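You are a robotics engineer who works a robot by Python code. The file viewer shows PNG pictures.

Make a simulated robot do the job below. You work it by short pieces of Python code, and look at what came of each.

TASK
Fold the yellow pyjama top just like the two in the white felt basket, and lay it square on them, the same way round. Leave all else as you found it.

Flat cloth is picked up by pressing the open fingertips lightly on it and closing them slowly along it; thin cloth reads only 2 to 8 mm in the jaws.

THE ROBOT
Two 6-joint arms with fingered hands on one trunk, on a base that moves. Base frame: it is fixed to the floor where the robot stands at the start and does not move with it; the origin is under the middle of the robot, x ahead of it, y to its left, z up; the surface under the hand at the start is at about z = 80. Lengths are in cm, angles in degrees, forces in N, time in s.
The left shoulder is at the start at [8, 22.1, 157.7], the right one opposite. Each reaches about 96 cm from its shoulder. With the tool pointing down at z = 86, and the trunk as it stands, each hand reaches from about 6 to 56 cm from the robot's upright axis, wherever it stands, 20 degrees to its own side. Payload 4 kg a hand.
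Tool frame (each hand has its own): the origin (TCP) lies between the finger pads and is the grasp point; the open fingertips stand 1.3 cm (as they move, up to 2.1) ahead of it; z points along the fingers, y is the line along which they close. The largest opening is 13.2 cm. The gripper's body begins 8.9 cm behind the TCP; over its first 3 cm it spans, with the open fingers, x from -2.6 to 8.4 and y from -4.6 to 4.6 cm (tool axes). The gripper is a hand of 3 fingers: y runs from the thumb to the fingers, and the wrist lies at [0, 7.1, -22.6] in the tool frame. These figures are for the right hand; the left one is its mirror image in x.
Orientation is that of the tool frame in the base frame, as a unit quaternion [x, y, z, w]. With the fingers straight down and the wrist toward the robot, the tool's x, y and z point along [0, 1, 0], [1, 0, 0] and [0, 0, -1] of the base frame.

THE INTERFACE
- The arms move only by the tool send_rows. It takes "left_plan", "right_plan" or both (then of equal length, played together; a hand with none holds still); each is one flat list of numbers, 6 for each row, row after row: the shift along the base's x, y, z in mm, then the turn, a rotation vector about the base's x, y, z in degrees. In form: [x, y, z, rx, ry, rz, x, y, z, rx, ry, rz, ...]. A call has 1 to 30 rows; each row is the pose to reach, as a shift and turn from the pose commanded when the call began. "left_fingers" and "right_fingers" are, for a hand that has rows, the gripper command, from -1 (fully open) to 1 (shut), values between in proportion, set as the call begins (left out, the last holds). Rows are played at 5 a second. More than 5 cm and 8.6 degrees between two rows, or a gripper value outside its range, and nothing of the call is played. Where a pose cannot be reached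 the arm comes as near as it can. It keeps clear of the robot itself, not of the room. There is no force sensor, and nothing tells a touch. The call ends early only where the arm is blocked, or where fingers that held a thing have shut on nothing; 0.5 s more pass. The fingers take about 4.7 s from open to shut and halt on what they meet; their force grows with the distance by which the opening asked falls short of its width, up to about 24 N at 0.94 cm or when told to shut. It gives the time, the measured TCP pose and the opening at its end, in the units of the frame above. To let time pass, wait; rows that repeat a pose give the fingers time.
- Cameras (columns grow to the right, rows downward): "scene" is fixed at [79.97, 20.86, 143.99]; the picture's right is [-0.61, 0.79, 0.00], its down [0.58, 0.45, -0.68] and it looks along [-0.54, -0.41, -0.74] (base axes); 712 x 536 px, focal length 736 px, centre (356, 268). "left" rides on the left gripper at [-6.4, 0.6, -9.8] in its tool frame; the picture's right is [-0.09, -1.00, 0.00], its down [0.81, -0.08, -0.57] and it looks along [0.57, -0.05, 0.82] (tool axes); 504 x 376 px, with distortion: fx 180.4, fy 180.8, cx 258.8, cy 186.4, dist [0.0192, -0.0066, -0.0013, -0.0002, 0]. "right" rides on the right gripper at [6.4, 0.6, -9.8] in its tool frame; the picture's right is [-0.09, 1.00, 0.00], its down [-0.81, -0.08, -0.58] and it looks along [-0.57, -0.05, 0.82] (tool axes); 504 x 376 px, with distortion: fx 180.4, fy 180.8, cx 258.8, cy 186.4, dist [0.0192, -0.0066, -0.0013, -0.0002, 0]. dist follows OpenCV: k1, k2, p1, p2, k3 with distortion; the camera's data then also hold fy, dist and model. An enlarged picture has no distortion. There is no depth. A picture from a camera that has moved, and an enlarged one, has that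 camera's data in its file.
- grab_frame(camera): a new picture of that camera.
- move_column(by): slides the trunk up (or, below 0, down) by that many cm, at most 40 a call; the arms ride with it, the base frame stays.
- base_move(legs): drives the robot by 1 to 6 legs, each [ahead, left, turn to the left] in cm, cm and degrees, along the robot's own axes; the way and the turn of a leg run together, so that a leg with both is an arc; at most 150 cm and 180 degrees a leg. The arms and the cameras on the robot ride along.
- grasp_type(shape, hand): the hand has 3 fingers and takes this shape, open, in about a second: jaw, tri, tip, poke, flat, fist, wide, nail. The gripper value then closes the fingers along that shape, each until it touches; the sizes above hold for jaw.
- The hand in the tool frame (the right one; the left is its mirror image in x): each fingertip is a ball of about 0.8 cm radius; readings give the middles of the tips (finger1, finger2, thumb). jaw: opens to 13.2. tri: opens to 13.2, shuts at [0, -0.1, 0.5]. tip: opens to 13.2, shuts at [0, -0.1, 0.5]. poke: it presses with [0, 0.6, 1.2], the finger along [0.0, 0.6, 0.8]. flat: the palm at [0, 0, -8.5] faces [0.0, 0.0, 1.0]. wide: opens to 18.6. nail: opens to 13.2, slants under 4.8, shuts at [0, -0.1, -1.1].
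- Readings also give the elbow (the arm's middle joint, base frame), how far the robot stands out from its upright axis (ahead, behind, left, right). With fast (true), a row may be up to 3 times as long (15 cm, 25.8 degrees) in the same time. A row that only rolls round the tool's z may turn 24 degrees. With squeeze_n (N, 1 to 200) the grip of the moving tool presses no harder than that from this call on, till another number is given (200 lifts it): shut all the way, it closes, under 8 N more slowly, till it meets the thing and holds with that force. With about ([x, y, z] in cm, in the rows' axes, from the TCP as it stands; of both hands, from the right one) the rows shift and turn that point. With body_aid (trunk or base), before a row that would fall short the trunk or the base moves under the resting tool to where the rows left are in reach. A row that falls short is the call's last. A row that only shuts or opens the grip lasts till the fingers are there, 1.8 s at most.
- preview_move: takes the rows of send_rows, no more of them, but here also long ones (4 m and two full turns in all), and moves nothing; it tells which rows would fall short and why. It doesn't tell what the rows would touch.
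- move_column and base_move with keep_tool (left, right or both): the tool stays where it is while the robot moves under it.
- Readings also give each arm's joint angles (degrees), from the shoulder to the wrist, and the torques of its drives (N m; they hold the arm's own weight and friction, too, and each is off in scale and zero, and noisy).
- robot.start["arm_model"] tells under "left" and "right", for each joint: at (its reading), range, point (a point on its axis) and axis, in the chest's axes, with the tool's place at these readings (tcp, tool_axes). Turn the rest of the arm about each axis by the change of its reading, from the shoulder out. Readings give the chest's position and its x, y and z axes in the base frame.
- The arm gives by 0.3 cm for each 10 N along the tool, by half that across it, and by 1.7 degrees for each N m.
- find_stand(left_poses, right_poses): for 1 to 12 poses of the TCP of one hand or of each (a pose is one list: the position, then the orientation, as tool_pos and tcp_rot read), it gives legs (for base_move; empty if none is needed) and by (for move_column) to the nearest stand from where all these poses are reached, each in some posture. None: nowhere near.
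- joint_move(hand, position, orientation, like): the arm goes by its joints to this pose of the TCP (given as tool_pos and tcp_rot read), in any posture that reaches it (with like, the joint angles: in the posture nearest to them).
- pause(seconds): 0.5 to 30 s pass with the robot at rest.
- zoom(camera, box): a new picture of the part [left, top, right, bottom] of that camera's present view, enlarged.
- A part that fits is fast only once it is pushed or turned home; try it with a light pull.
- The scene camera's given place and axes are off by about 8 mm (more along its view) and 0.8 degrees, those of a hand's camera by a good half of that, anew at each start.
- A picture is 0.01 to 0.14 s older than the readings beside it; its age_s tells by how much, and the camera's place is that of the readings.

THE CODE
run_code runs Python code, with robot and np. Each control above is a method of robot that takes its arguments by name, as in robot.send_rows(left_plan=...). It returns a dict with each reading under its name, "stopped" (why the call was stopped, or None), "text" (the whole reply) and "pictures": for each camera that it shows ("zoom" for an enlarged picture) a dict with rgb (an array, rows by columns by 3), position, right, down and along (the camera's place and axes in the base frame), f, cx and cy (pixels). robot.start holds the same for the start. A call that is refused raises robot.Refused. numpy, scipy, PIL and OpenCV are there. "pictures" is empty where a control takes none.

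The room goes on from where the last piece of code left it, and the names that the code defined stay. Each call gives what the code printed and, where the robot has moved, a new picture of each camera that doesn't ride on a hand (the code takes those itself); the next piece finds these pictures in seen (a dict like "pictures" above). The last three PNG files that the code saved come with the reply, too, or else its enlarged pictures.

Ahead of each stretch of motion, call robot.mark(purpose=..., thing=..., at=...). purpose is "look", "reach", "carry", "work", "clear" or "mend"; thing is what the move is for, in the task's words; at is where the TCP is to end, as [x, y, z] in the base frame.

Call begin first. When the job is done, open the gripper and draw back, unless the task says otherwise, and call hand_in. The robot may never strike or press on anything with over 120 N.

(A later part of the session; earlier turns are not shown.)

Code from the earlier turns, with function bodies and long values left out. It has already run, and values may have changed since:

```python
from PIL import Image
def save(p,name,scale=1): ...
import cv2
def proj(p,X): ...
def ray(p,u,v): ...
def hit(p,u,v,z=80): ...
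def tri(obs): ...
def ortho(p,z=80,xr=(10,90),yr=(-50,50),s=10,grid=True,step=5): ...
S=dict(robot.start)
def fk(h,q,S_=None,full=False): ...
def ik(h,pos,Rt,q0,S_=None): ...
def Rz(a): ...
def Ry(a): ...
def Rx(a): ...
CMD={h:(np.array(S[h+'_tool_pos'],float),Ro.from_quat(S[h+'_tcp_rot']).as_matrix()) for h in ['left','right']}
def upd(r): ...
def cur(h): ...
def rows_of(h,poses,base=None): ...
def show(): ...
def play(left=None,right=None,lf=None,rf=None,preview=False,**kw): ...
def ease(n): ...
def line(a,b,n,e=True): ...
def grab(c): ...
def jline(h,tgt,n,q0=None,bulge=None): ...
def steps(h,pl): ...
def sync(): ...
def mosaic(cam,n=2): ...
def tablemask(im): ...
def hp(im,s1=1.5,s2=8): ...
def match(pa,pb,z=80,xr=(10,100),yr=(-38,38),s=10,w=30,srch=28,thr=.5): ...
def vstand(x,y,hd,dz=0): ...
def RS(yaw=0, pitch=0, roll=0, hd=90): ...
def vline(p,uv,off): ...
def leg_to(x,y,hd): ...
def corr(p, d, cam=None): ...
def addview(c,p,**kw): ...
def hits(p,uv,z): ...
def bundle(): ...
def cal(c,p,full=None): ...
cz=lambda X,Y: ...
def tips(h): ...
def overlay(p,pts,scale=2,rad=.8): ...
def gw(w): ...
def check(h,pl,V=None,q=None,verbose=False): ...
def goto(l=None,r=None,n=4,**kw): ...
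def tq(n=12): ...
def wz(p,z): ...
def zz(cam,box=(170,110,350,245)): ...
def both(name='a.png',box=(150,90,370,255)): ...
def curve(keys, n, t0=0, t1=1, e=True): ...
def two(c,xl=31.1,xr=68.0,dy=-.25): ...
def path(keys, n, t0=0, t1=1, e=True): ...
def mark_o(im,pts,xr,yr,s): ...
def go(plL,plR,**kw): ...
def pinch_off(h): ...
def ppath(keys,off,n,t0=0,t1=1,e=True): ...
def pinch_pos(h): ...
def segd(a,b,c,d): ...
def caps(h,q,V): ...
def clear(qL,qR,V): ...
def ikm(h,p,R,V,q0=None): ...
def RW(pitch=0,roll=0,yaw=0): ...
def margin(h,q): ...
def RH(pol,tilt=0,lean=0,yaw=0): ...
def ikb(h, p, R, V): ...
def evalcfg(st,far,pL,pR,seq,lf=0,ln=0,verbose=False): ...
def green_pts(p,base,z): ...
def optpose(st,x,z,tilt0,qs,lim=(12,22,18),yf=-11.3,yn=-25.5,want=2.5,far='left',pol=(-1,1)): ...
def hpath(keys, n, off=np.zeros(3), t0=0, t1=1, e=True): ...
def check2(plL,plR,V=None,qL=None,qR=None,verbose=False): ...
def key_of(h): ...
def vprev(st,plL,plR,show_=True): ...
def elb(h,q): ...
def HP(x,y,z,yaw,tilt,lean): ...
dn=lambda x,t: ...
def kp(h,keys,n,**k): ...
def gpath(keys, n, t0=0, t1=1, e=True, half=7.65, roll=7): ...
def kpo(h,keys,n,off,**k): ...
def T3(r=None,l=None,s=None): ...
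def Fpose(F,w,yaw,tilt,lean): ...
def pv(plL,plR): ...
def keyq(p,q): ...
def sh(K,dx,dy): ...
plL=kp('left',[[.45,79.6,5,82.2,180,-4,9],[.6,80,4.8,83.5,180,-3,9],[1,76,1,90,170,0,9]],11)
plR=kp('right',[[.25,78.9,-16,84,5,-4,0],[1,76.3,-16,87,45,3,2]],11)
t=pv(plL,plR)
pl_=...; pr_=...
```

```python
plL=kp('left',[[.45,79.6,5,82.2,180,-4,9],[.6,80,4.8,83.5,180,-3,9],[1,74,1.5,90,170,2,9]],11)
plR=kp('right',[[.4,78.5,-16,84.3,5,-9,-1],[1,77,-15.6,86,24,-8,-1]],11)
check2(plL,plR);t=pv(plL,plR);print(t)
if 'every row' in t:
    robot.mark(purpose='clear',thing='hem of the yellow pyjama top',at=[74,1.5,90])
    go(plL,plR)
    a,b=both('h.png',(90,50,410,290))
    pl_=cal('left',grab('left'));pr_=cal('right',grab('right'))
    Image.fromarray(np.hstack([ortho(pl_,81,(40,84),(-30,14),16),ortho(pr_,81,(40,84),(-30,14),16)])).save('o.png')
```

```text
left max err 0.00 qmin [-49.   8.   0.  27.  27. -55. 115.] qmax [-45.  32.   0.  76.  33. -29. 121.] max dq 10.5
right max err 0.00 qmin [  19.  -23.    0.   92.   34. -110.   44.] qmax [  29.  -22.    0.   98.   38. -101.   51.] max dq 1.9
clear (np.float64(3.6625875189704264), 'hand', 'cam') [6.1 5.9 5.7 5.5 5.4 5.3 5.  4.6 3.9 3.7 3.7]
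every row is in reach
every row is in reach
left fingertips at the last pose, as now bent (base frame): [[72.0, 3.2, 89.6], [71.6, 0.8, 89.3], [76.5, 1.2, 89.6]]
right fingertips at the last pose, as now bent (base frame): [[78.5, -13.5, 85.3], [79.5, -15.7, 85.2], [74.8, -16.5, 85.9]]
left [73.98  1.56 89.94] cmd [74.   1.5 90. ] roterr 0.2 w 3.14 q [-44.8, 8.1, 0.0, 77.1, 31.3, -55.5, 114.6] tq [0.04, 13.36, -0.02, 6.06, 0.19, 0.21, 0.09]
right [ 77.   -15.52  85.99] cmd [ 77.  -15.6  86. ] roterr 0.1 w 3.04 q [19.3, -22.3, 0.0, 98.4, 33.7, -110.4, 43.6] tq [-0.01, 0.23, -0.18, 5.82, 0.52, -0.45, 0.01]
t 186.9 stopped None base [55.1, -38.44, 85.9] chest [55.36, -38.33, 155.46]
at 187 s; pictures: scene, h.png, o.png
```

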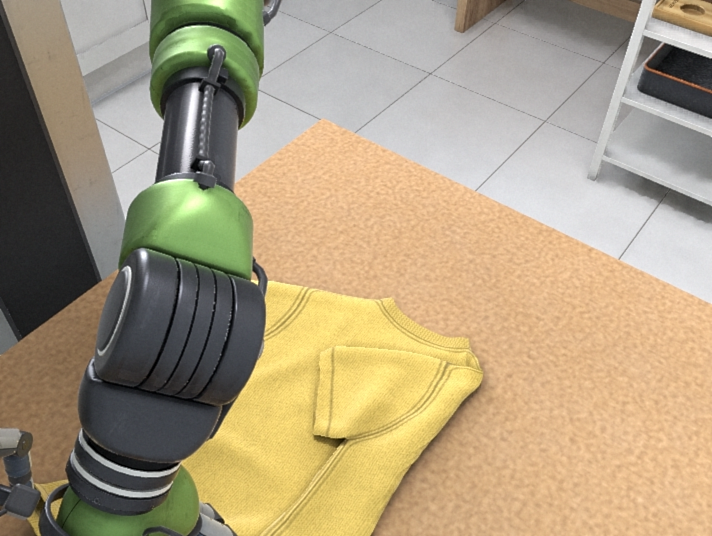

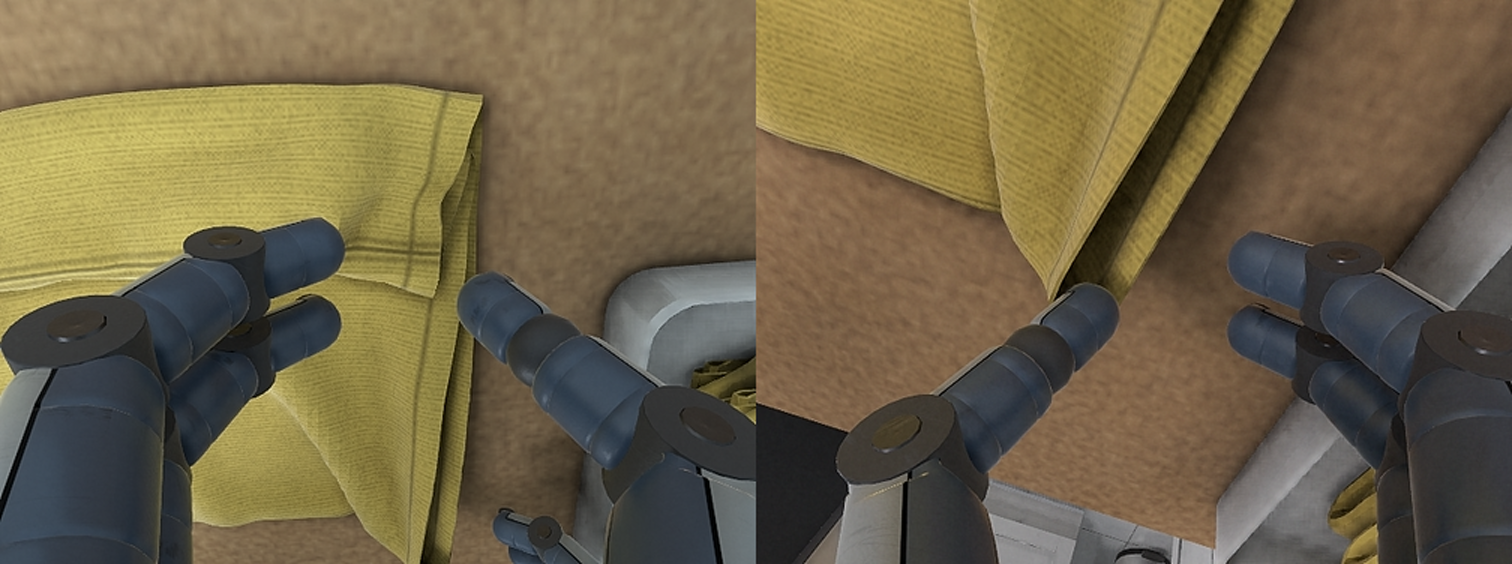

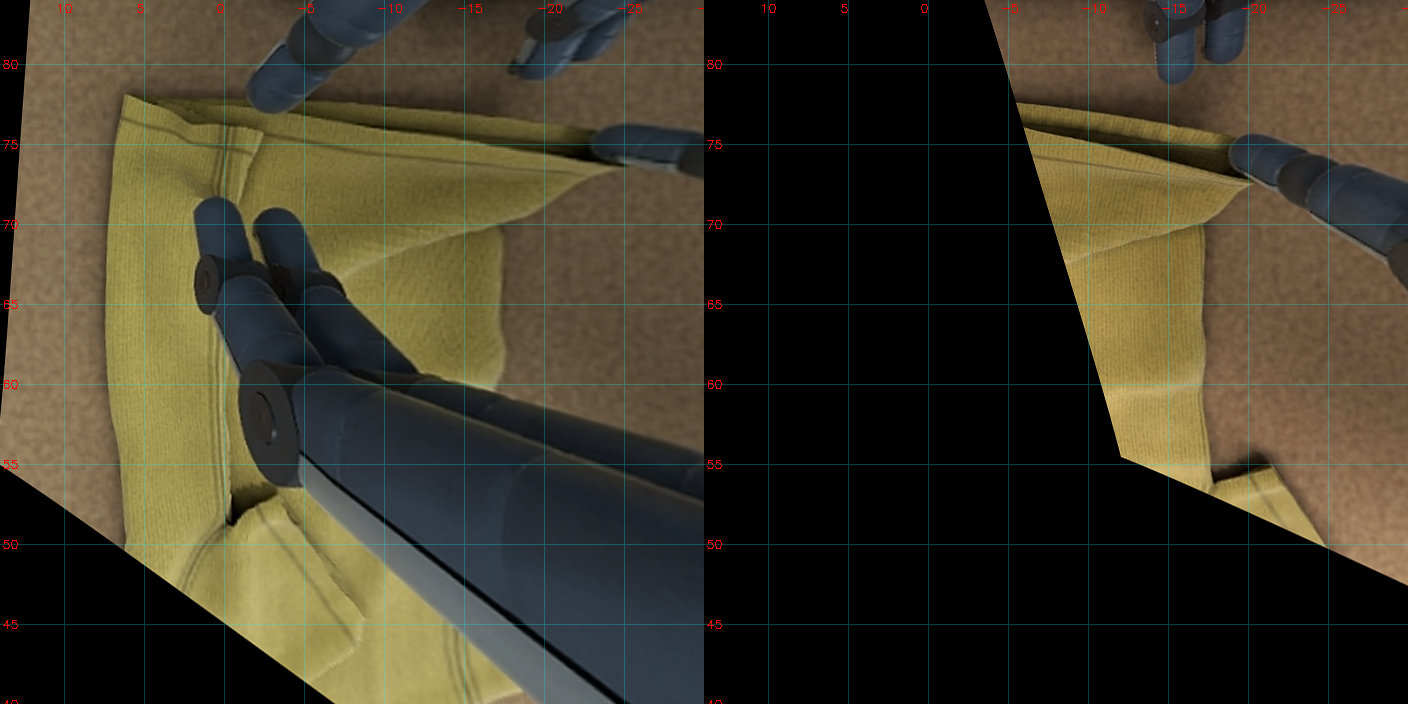

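```python
zr2=zz('right',(180,120,300,220));save(zr2,'zr.png',1.8)
zl2=zz('left',(200,220,340,350));save(zl2,'zl.png',1.8)
zs2=zz('scene',(0,420,155,536));save(zs2,'zs.png',1.3)
print(tips('right'))
```

```text
[array([ 78.51, -13.45,  85.15]), array([ 79.54, -15.71,  85.15]), array([ 74.76, -16.52,  85.92])]
at 187 s; pictures: zr.png, zl.png, zs.png
```

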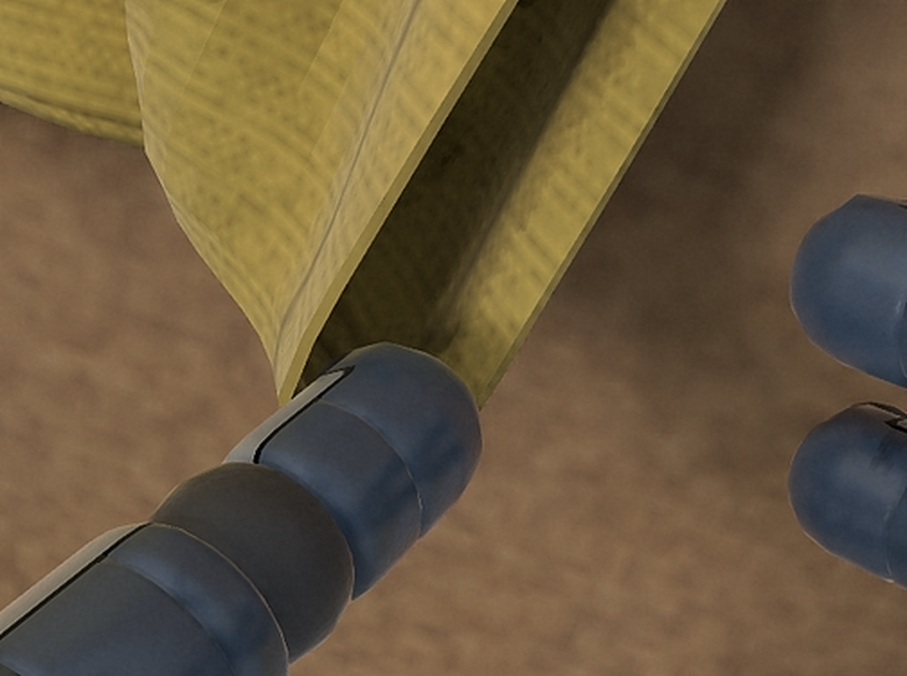

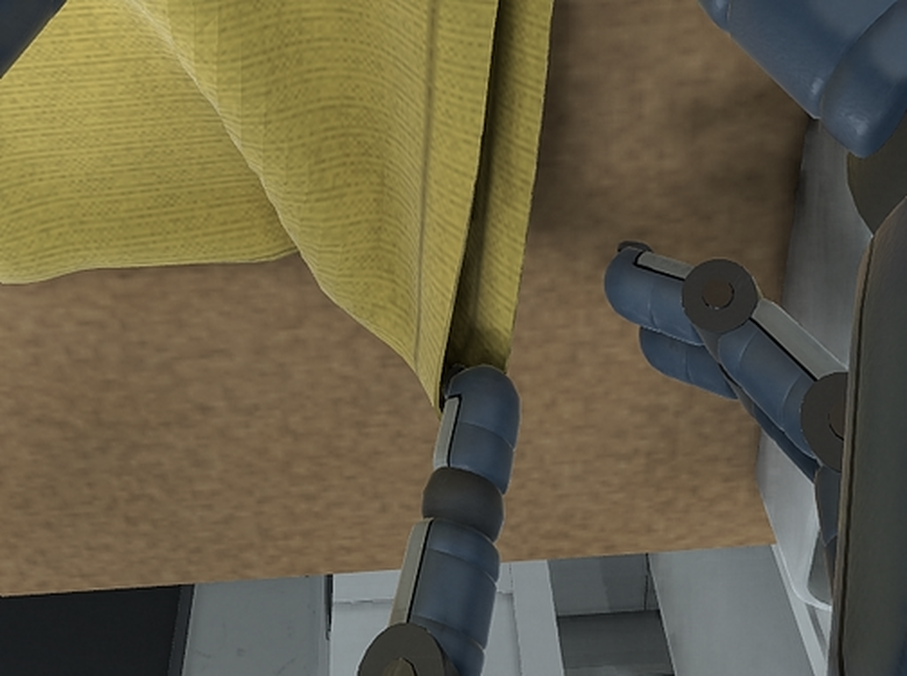

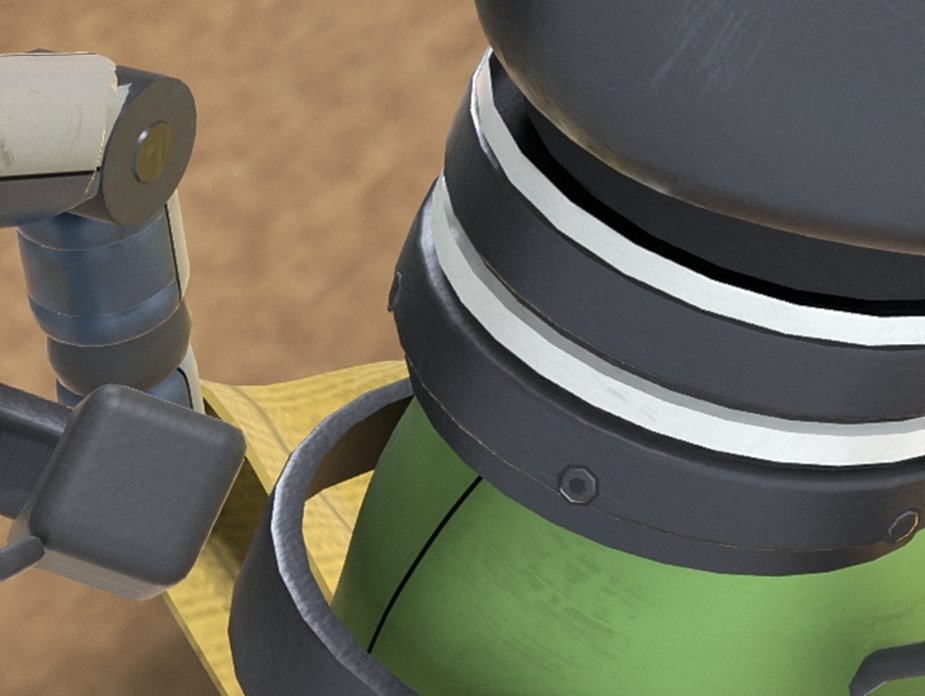

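```python
th=np.array([0,-2.3,.45])
plR=kpo('right',[[.45,76.6,-15.8,83.1,50,-5,1],[.8,79.3,-15.3,82.5,78,-2,3],[1,79.6,-16.3,83.6,86,0,4]],16,th)
plL=kp('left',[[.4,61,-7,91,152,3,9],[.8,50.5,-20,88.5,130,0,7],[1,49.3,-22.8,86,123,0,5]],16)
check2(plL,plR);print(steps('left',plL),steps('right',plR));t=pv(plL,plR);print(t)
if 'every row' in t:
    robot.mark(purpose='reach',thing='near sleeve end and hem corner of the yellow pyjama top',at=[49.3,-22.8,86])
    go(plL,plR,lf=gw(4.3))
    a,b=both('h.png',(90,50,410,290))
    pl_=cal('left',grab('left'));pr_=cal('right',grab('right'))
    Image.fromarray(np.hstack([ortho(pl_,81,(38,82),(-32,10),16),ortho(pr_,81,(38,82),(-32,10),16)])).save('o.png')
```

```text
left max err 0.00 qmin [-44. -32.   0.  80.  32. -81.  72.] qmax [-37.   6.   0. 111.  37. -57. 113.] max dq 4.3
right max err 0.00 qmin [   1.  -21.    0.   91.   -1. -113.   -2.] qmax [  19.  -16.    0.   97.   33. -110.   42.] max dq 5.6
clear (np.float64(3.8311042314638386), 'hand', 'cam') [ 3.8  4.1  4.7  5.6  6.8  8.3 10.  12.  13.1 14.3 15.4 16.1 16.2 16.2 16.  15.7]
(np.float64(3.8252273981967133), np.float64(4.817913201603863)) (np.float64(0.5614241373207912), np.float64(6.946442537004966))
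every row is in reach
every row is in reach
left fingertips at the last pose, as now bent (base frame): [[49.1, -20.2, 85.7], [47.1, -21.5, 85.6], [50.7, -24.8, 85.4]]
right fingertips at the last pose, as now bent (base frame): [[78.7, -11.6, 83.9], [81.1, -11.8, 83.9], [79.6, -16.4, 83.6]]
left [ 49.36 -22.8   85.97] cmd [ 49.3 -22.8  86. ] roterr 0.2 w 4.35 q [-45.1, -31.8, 0.0, 106.6, 36.5, -80.1, 73.2] tq [-0.5, -1.85, 0.13, 5.2, 0.44, -0.07, 0.1]
right [ 79.78 -14.02  84.18] cmd [ 79.76 -14.04  84.21] roterr 0.4 w 3.04 q [1.9, -19.3, 0.0, 95.9, -0.9, -112.4, -2.1] tq [0.52, 1.69, -0.12, 5.51, 0.01, -0.36, -0.02]
t 191.4 stopped None base [55.1, -38.44, 85.9] chest [55.21, -38.45, 155.46]
at 191 s; pictures: scene, h.png, o.png
```

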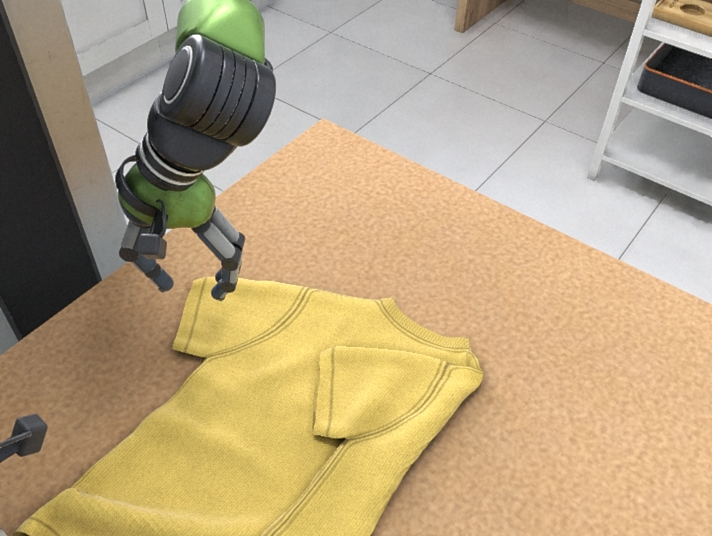

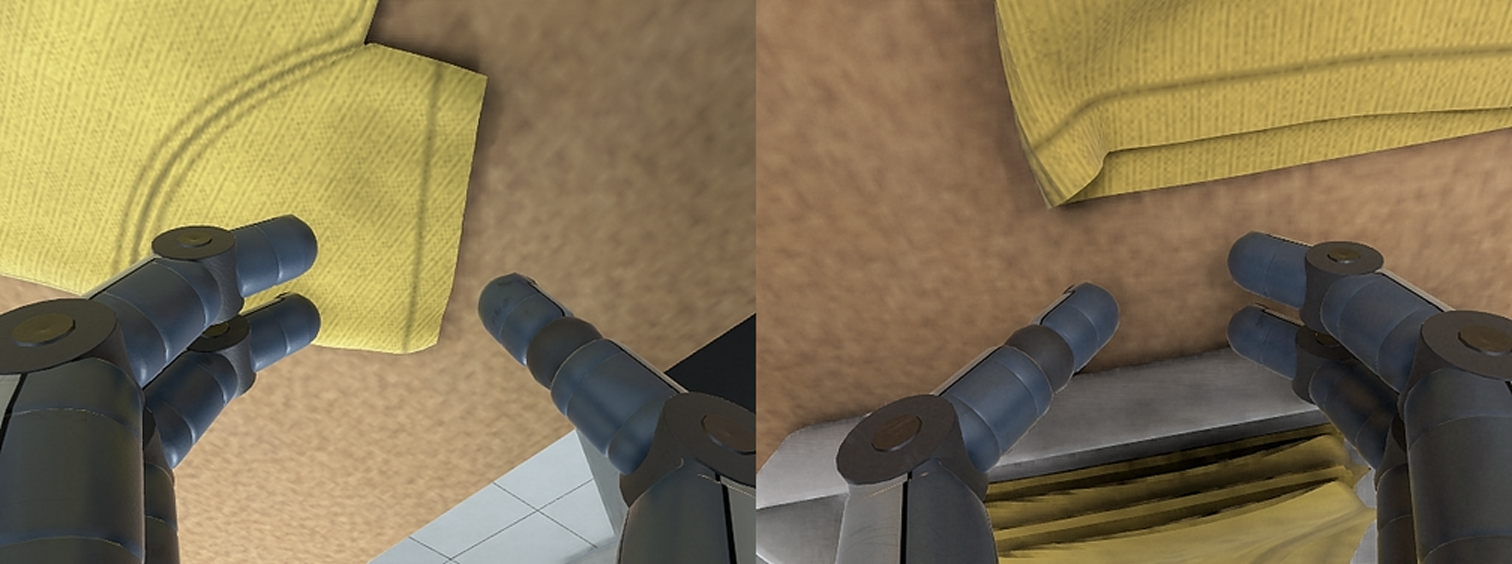

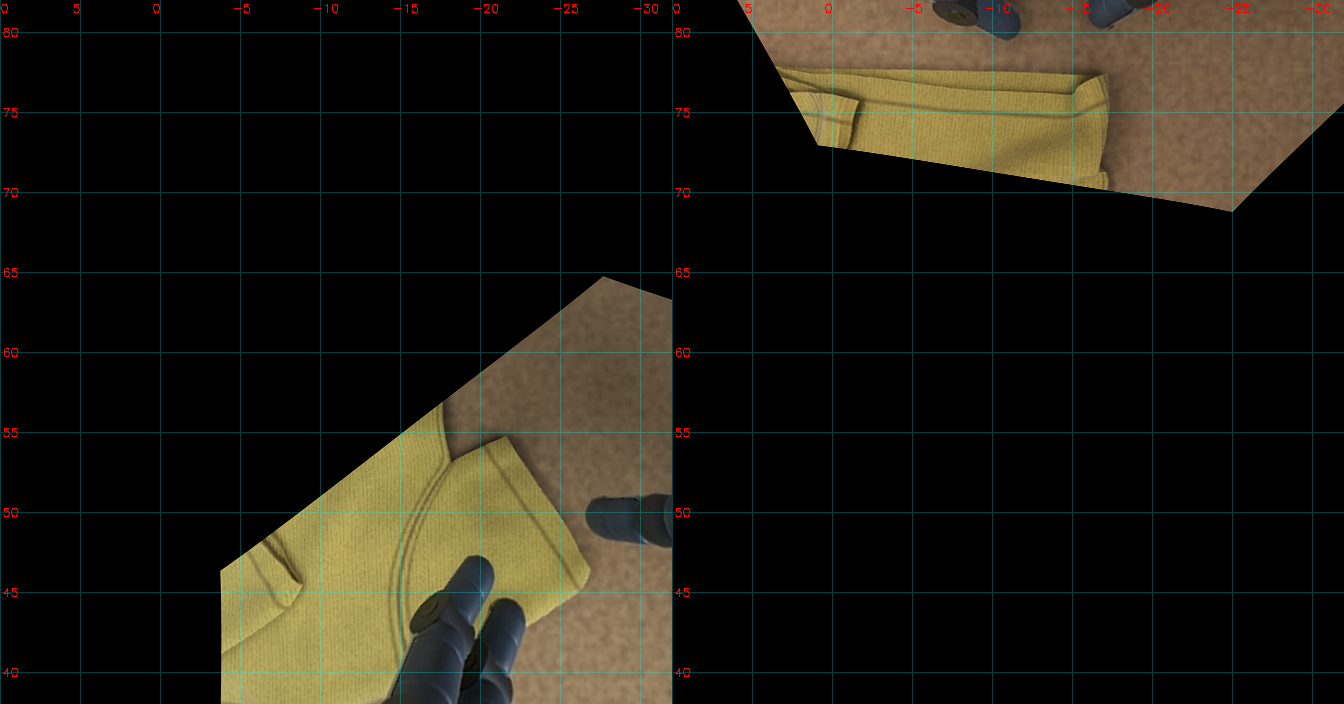

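```python
ps=cal('scene',grab('scene'))
Image.fromarray(ortho(ps,80.9,(30,80),(-31,11),21)).save('o.png')
zs2=zz('scene',(0,400,200,536));save(zs2,'zs.png',1.3)
```

```text
at 191 s; pictures: o.png, zs.png
```

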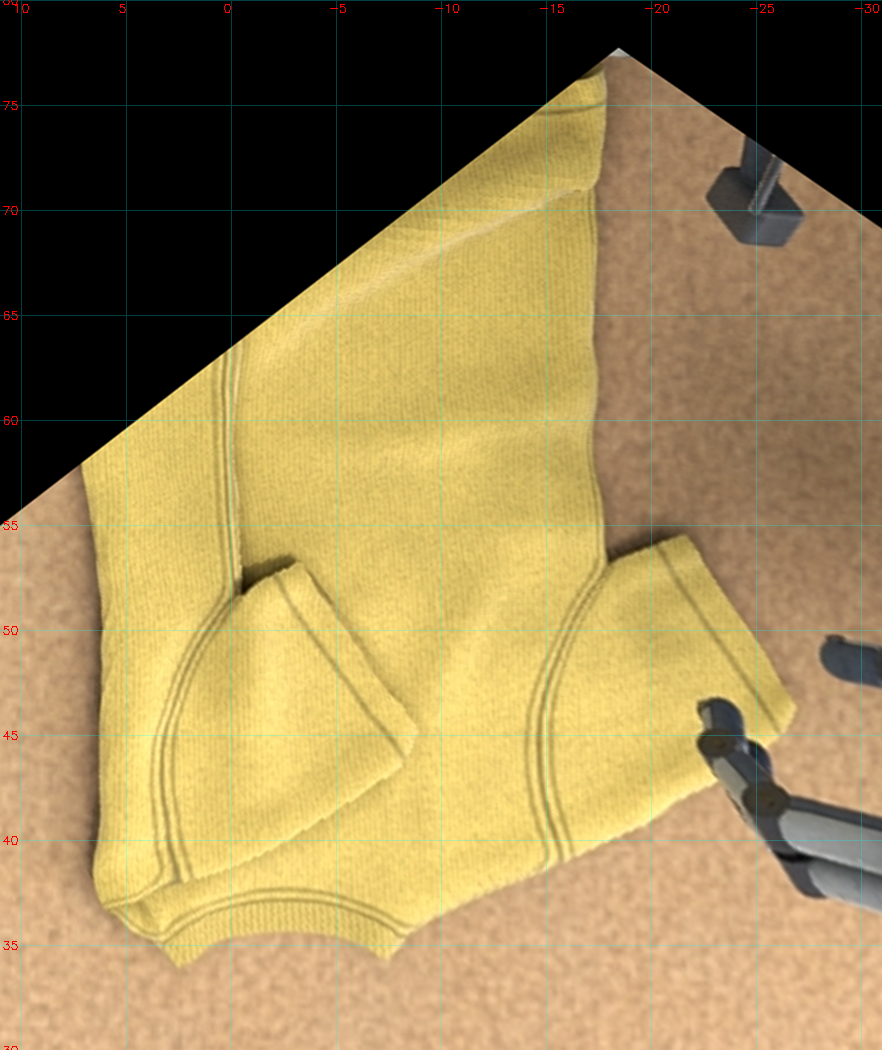

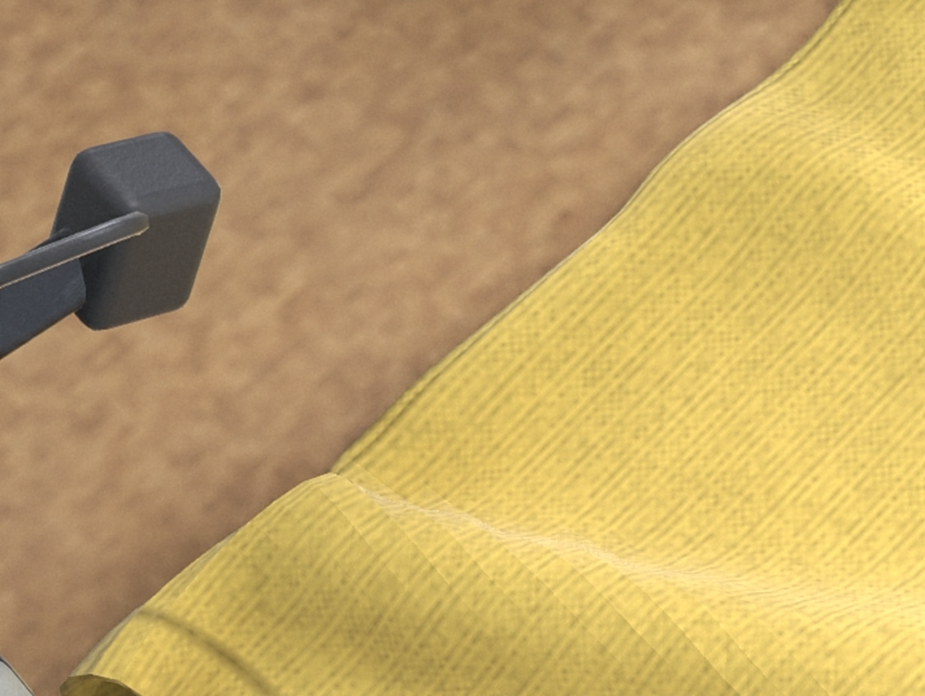

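```python
plL=kp('left',[[.6,48.45,-23.35,83.2,122,0,1.5],[1,48.35,-23.4,81.3,122,0,0]],8)
plR=kp('right',[[.6,75.3,-15.5,83.4,90,0,2],[1,75.0,-15.6,81.3,90,0,0]],8)
robot.mark(purpose='reach',thing='near sleeve end and hem corner of the yellow pyjama top',at=[75,-15.6,81.3])
go(plL,plR,rf=gw(4.3))
a,b=both('h.png',(130,80,370,260))
print(tips('left'),tips('right'))
```

```text
every row is in reach
left fingertips at the last pose, as now bent (base frame): [[47.8, -20.2, 80.8], [45.8, -21.6, 80.8], [50.0, -25.9, 80.9]]
right fingertips at the last pose, as now bent (base frame): [[73.8, -13.3, 80.8], [76.2, -13.3, 80.8], [75.0, -18.0, 80.9]]
left [ 48.46 -23.33  81.5 ] cmd [ 48.35 -23.4   81.3 ] roterr 0.3 w 4.38 q [-39.5, -28.1, 0.0, 95.7, 38.8, -81.5, 64.8] tq [-0.64, -3.14, 0.08, 3.4, 0.27, -0.07, 0.02]
right [ 75.04 -15.54  81.52] cmd [ 75.  -15.6  81.3] roterr 0.4 w 4.35 q [-11.1, -17.3, 0.0, 88.8, 4.6, -111.0, 7.1] tq [-0.71, -0.83, -0.04, 3.82, 0.63, -0.18, -0.22]
t 193.6 stopped None base [55.11, -38.44, 85.9] chest [55.21, -38.52, 155.49]
[array([ 47.87, -20.13,  81.  ]), array([ 45.87, -21.49,  81.  ]), array([ 50.05, -25.9 ,  81.09])] [array([ 73.82, -12.62,  81.02]), array([ 76.27, -12.64,  81.08]), array([ 75.1 , -18.57,  81.12])]
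at 194 s; pictures: scene, h.png
```

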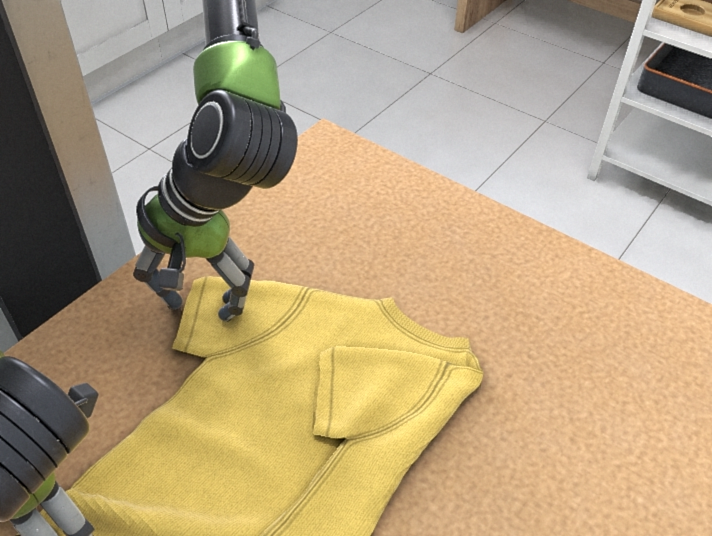

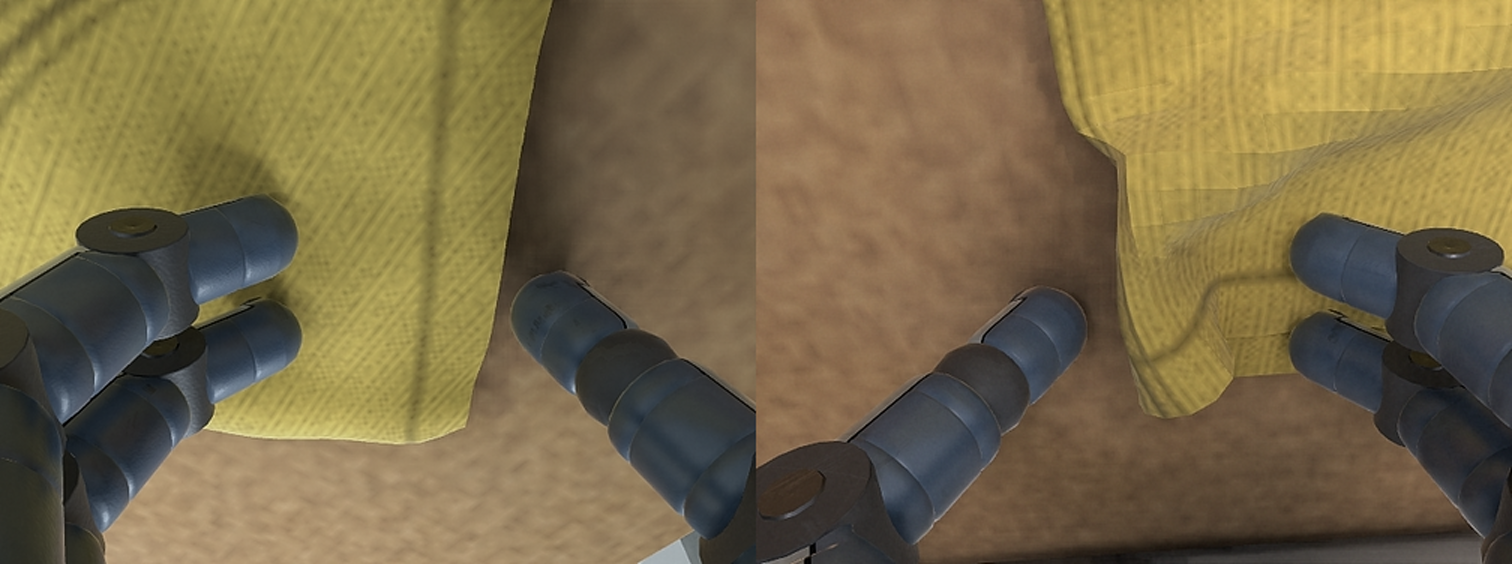

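```python
def shy(h,d,dz=0):
    p,R=CMD[h];return (p+R@np.array([0,d,0])+np.array([0,0,dz]),R)
robot.mark(purpose='work',thing='near sleeve end and hem corner of the yellow pyjama top (pinch)',at=[75,-14.6,81.3])
go(line(CMD['left'],shy('left',.6),4,e=False),line(CMD['right'],shy('right',.9),4,e=False),lf=gw(2.4),rf=gw(2.4),squeeze_n=12)
go(line(CMD['left'],shy('left',.25),2,e=False)+[shy('left',.25)]*3,line(CMD['right'],shy('right',.25),2,e=False)+[shy('right',.25)]*3,lf=1,rf=1,squeeze_n=12)
a,b=both('h.png',(130,80,370,260))
print(pinch_pos('left'),pinch_pos('right'))
```

```text
every row is in reach
left fingertips at the last pose, as now bent (base frame): [[47.5, -19.7, 80.8], [45.5, -21.0, 80.8], [49.7, -25.4, 80.9]]
right fingertips at the last pose, as now bent (base frame): [[73.8, -11.8, 80.8], [76.2, -11.7, 80.8], [75.0, -17.7, 80.9]]
left [ 48.05 -22.8   81.4 ] cmd [ 48.03 -22.89  81.3 ] roterr 0.3 w 2.3 q [-37.4, -28.0, 0.0, 95.6, 38.1, -82.7, 63.2] tq [0.15, -2.09, 0.12, 3.84, 0.7, -0.46, 0.01]
right [ 74.97 -14.58  81.31] cmd [ 75.  -14.7  81.3] roterr 0.2 w 2.34 q [-10.9, -15.8, 0.0, 87.4, 4.5, -111.2, 6.8] tq [-0.54, 0.98, 0.11, 4.49, 0.2, -0.69, -0.09]
t 195.0 stopped None base [55.1, -38.44, 85.9] chest [55.19, -38.37, 155.44]
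every row is in reach
left fingertips at the last pose, as now bent (base frame): [[48.1, -20.6, 81.0], [46.0, -21.9, 81.0], [48.5, -23.5, 81.3]]
right fingertips at the last pose, as now bent (base frame): [[73.8, -12.9, 81.1], [76.2, -12.9, 81.0], [75.0, -15.3, 81.3]]
left [ 47.93 -22.59  81.38] cmd [ 47.9  -22.68  81.3 ] roterr 0.2 w 0.96 q [-36.3, -27.8, 0.0, 95.4, 38.0, -83.4, 62.4] tq [-0.39, -2.1, 0.14, 3.56, 0.58, -0.24, 0.02]
right [ 74.99 -14.39  81.38] cmd [ 75.   -14.45  81.3 ] roterr 0.1 w 0.86 q [-10.8, -15.4, 0.0, 87.1, 4.5, -111.4, 6.7] tq [0.01, 0.83, -0.22, 4.68, 0.23, -0.59, -0.01]
t 196.7 stopped None base [55.1, -38.44, 85.9] chest [55.19, -38.42, 155.46]
[ 47.76 -22.32  81.17] [ 74.99 -14.13  81.15]
at 197 s; pictures: scene, h.png
```

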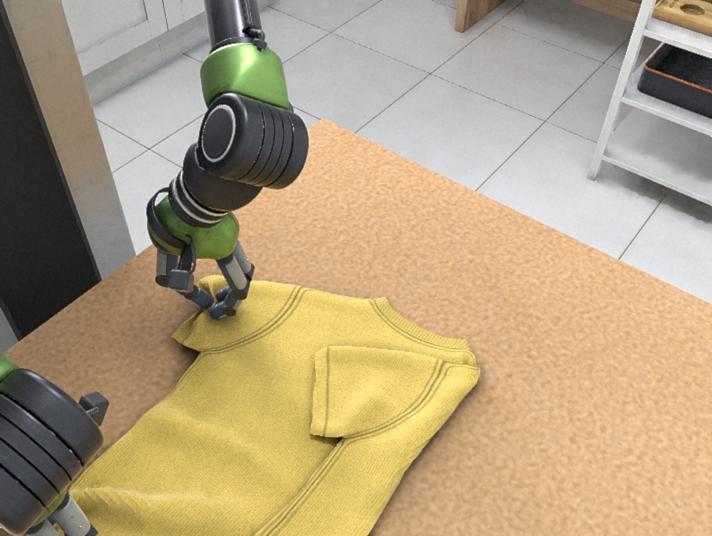

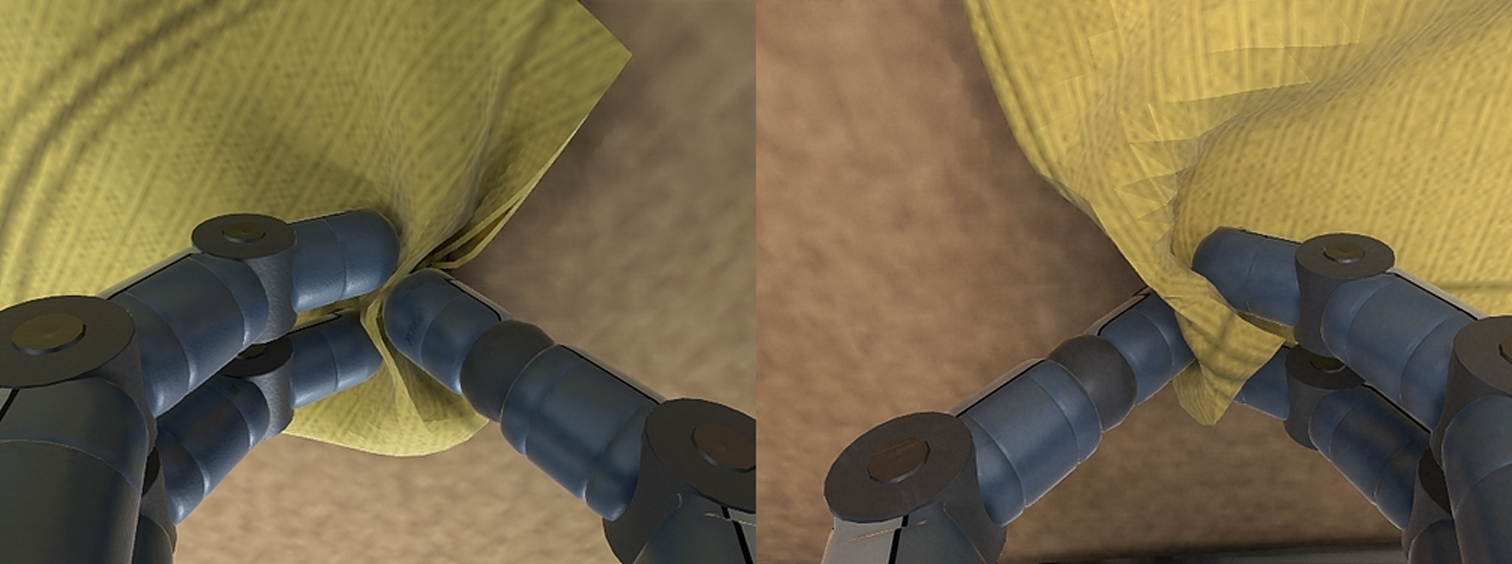

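```python
ps=cal('scene',grab('scene'))
Image.fromarray(ortho(ps,80.9,(30,80),(-31,11),21)).save('o.png')
KL=[[.2,47.9,-21.3,85.8,118,0,8],[.6,47.6,-13.5,90.6,95,0,17],[1,47.5,-6,88.2,72,0,14]]
KR=[[.2,75.3,-14.2,83,90,0,4],[.6,75.9,-12,84.6,90,0,9],[1,76,-10,84.3,90,0,8]]
plL=kp('left',KL,14);plR=kp('right',KR,14)
check2(plL,plR);print(steps('left',plL),steps('right',plR));print(pv(plL,plR))
```

```text
left max err 0.00 qmin [ -41.  -32.    0.   98.    4. -112.   17.] qmax [-29. -13.   0. 113.  37. -83.  65.] max dq 6.0
right max err 0.00 qmin [ -10.  -20.    0.   88.    2. -111.    4.] qmax [  -8.  -15.    0.   97.    4. -109.    6.] max dq 2.0
clear (np.float64(11.79916279993597), 'cam', 'cam') [12.  12.1 12.3 12.3 12.4 12.5 12.6 12.5 12.3 12.1 12.  11.9 11.8 11.8]
(np.float64(2.246491157866086), np.float64(6.233585629622122)) (np.float64(0.6987088384139702), np.float64(1.3968120741833319))
every row is in reach
at 197 s; pictures: scene, o.png
```

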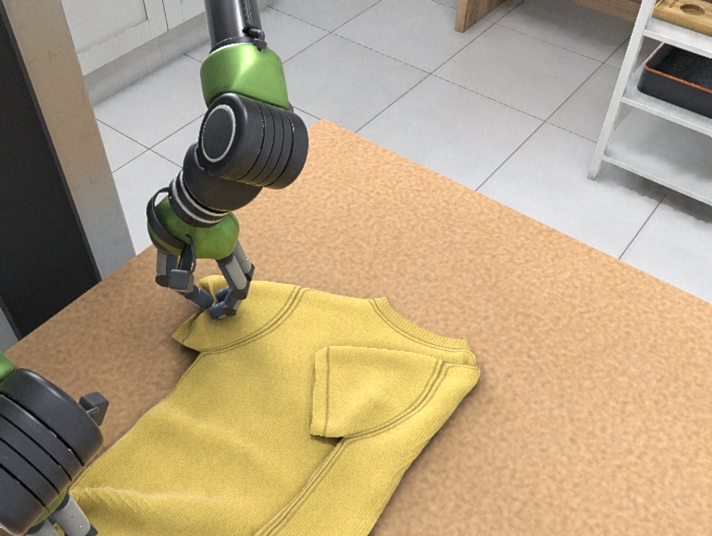

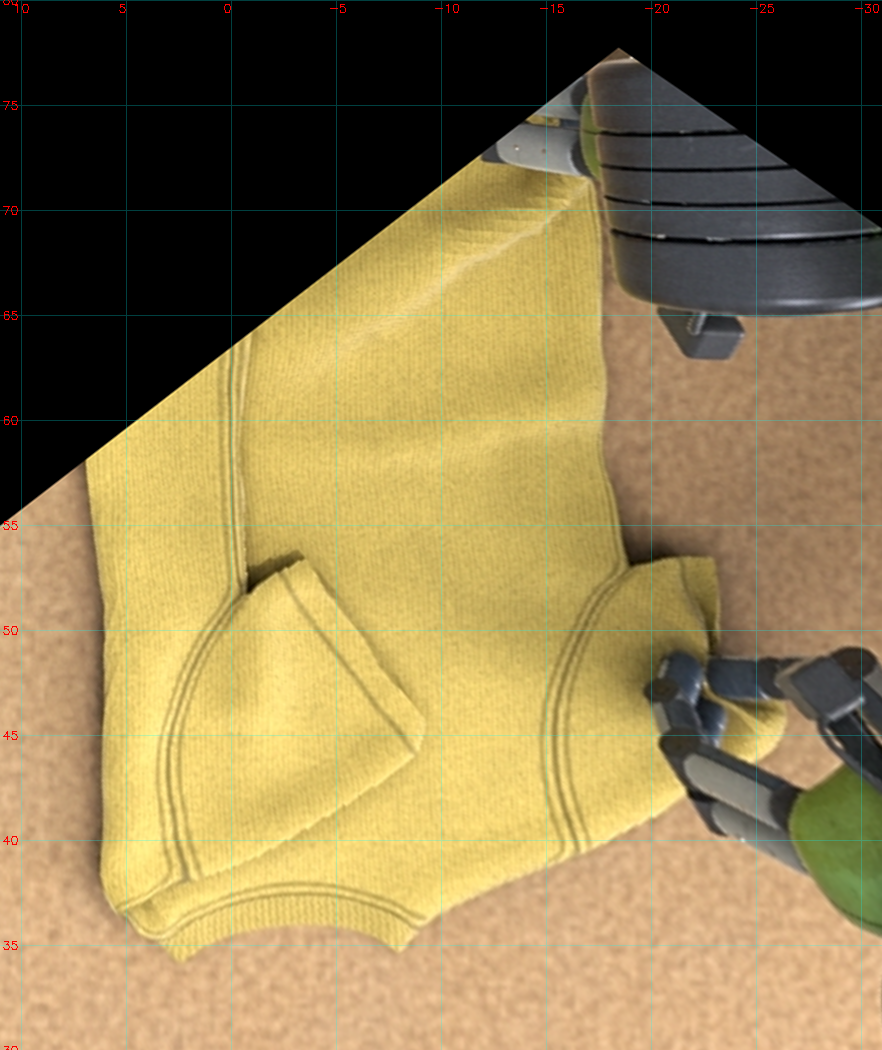

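```python
robot.mark(purpose='work',thing='near side of the yellow pyjama top (fold it onto the back)',at=[47.5,-6,88.2])
go(plL,plR,squeeze_n=15)
ps=cal('scene',grab('scene'))
Image.fromarray(ortho(ps,80.9,(30,80),(-25,11),21)).save('o.png')
a=grab('left');b=grab('right')
Image.fromarray(cv2.resize(np.hstack([a['rgb'],b['rgb']]),None,fx=1.6,fy=1.6,interpolation=cv2.INTER_CUBIC)).save('h.png')
```

```text
every row is in reach
left fingertips at the last pose, as now bent (base frame): [[49.0, -5.3, 88.0], [46.7, -4.5, 88.2], [47.4, -6.4, 88.1]]
right fingertips at the last pose, as now bent (base frame): [[74.8, -8.9, 84.1], [77.2, -9.1, 84.1], [76.0, -10.4, 84.1]]
left [47.55 -5.96 88.16] cmd [47.5 -6.  88.2] roterr 0.2 w 0.8 q [-29.7, -13.6, 0.0, 99.2, 3.7, -112.2, 18.1] tq [0.44, 4.64, 0.14, 5.45, -0.11, -0.3, 0.03]
right [76.05 -9.95 84.27] cmd [ 76.  -10.   84.3] roterr 0.1 w 0.64 q [-8.1, -15.9, 0.0, 94.1, 2.2, -110.1, 4.0] tq [0.51, 3.05, -0.03, 5.97, 0.19, -0.39, -0.08]
t 200.6 stopped None base [55.1, -38.44, 85.9] chest [55.25, -38.36, 155.46]
at 201 s; pictures: scene, o.png, h.png
```

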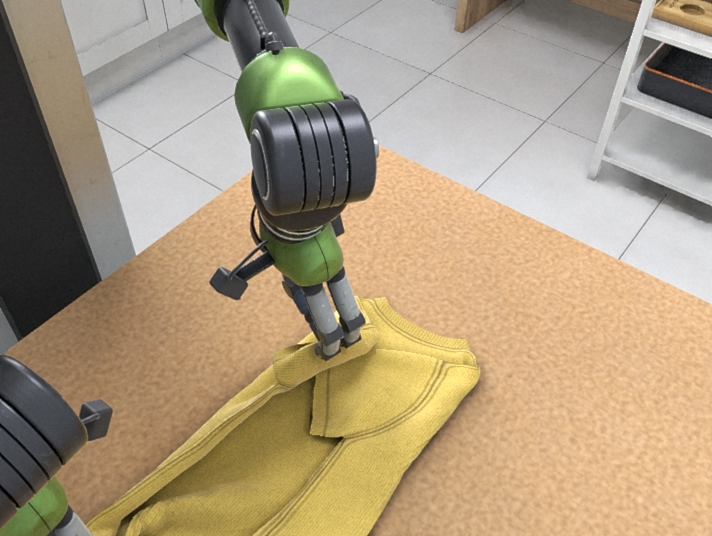

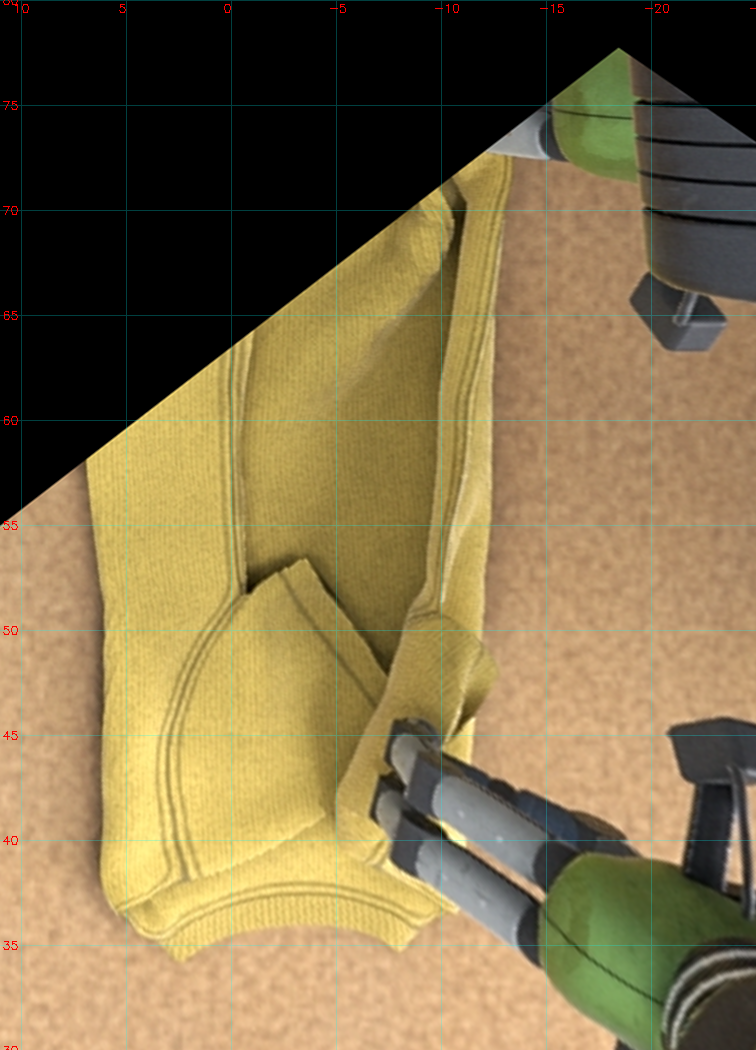

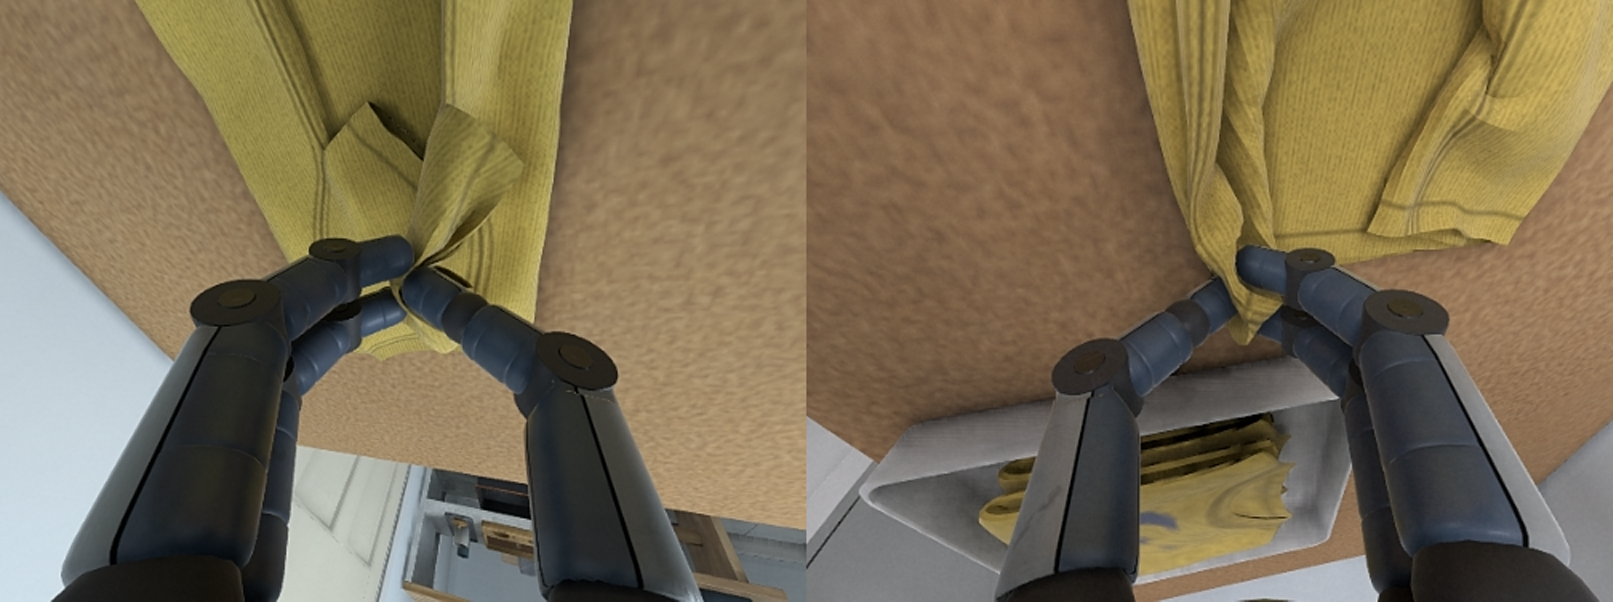

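```python
plL=kp('left',[[.5,47.5,-3.8,86.4,65,0,9],[1,47.5,-2.7,84.4,60,0,4]],7)
plR=kp('right',[[.5,76,-8.4,84,90,0,5],[1,76,-7.4,83.3,90,0,2]],7)
go(plL,plR)
ps=cal('scene',grab('scene'))
pl_=cal('left',grab('left'));pr_=cal('right',grab('right'))
Image.fromarray(np.hstack([ortho(ps,81.2,(30,80),(-20,11),17),ortho(pl_,81.2,(30,80),(-20,11),17),ortho(pr_,81.2,(30,80),(-20,11),17)])).save('o.png')
a=grab('left');b=grab('right')
Image.fromarray(cv2.resize(np.hstack([a['rgb'],b['rgb']]),None,fx=1.6,fy=1.6,interpolation=cv2.INTER_CUBIC)).save('h.png')
```

```text
every row is in reach
left fingertips at the last pose, as now bent (base frame): [[49.0, -2.5, 84.1], [47.0, -1.3, 84.2], [47.3, -3.0, 84.3]]
right fingertips at the last pose, as now bent (base frame): [[74.8, -6.4, 82.9], [77.2, -6.7, 83.0], [76.0, -7.8, 83.2]]
left [47.61 -2.58 84.37] cmd [47.5 -2.7 84.4] roterr 0.4 w 0.8 q [-25.3, -2.0, 0.0, 80.6, -2.1, -115.0, 0.4] tq [-0.04, 8.14, 0.17, 5.09, -0.07, -0.46, 0.07]
right [76.06 -7.32 83.29] cmd [76.  -7.4 83.3] roterr 0.1 w 0.64 q [-7.6, -7.8, 0.0, 84.3, 2.2, -114.5, 3.7] tq [0.87, 5.31, 0.03, 5.67, 0.01, -0.44, -0.04]
t 202.6 stopped None base [55.1, -38.44, 85.9] chest [55.26, -38.29, 155.46]
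at 203 s; pictures: scene, o.png, h.png
```

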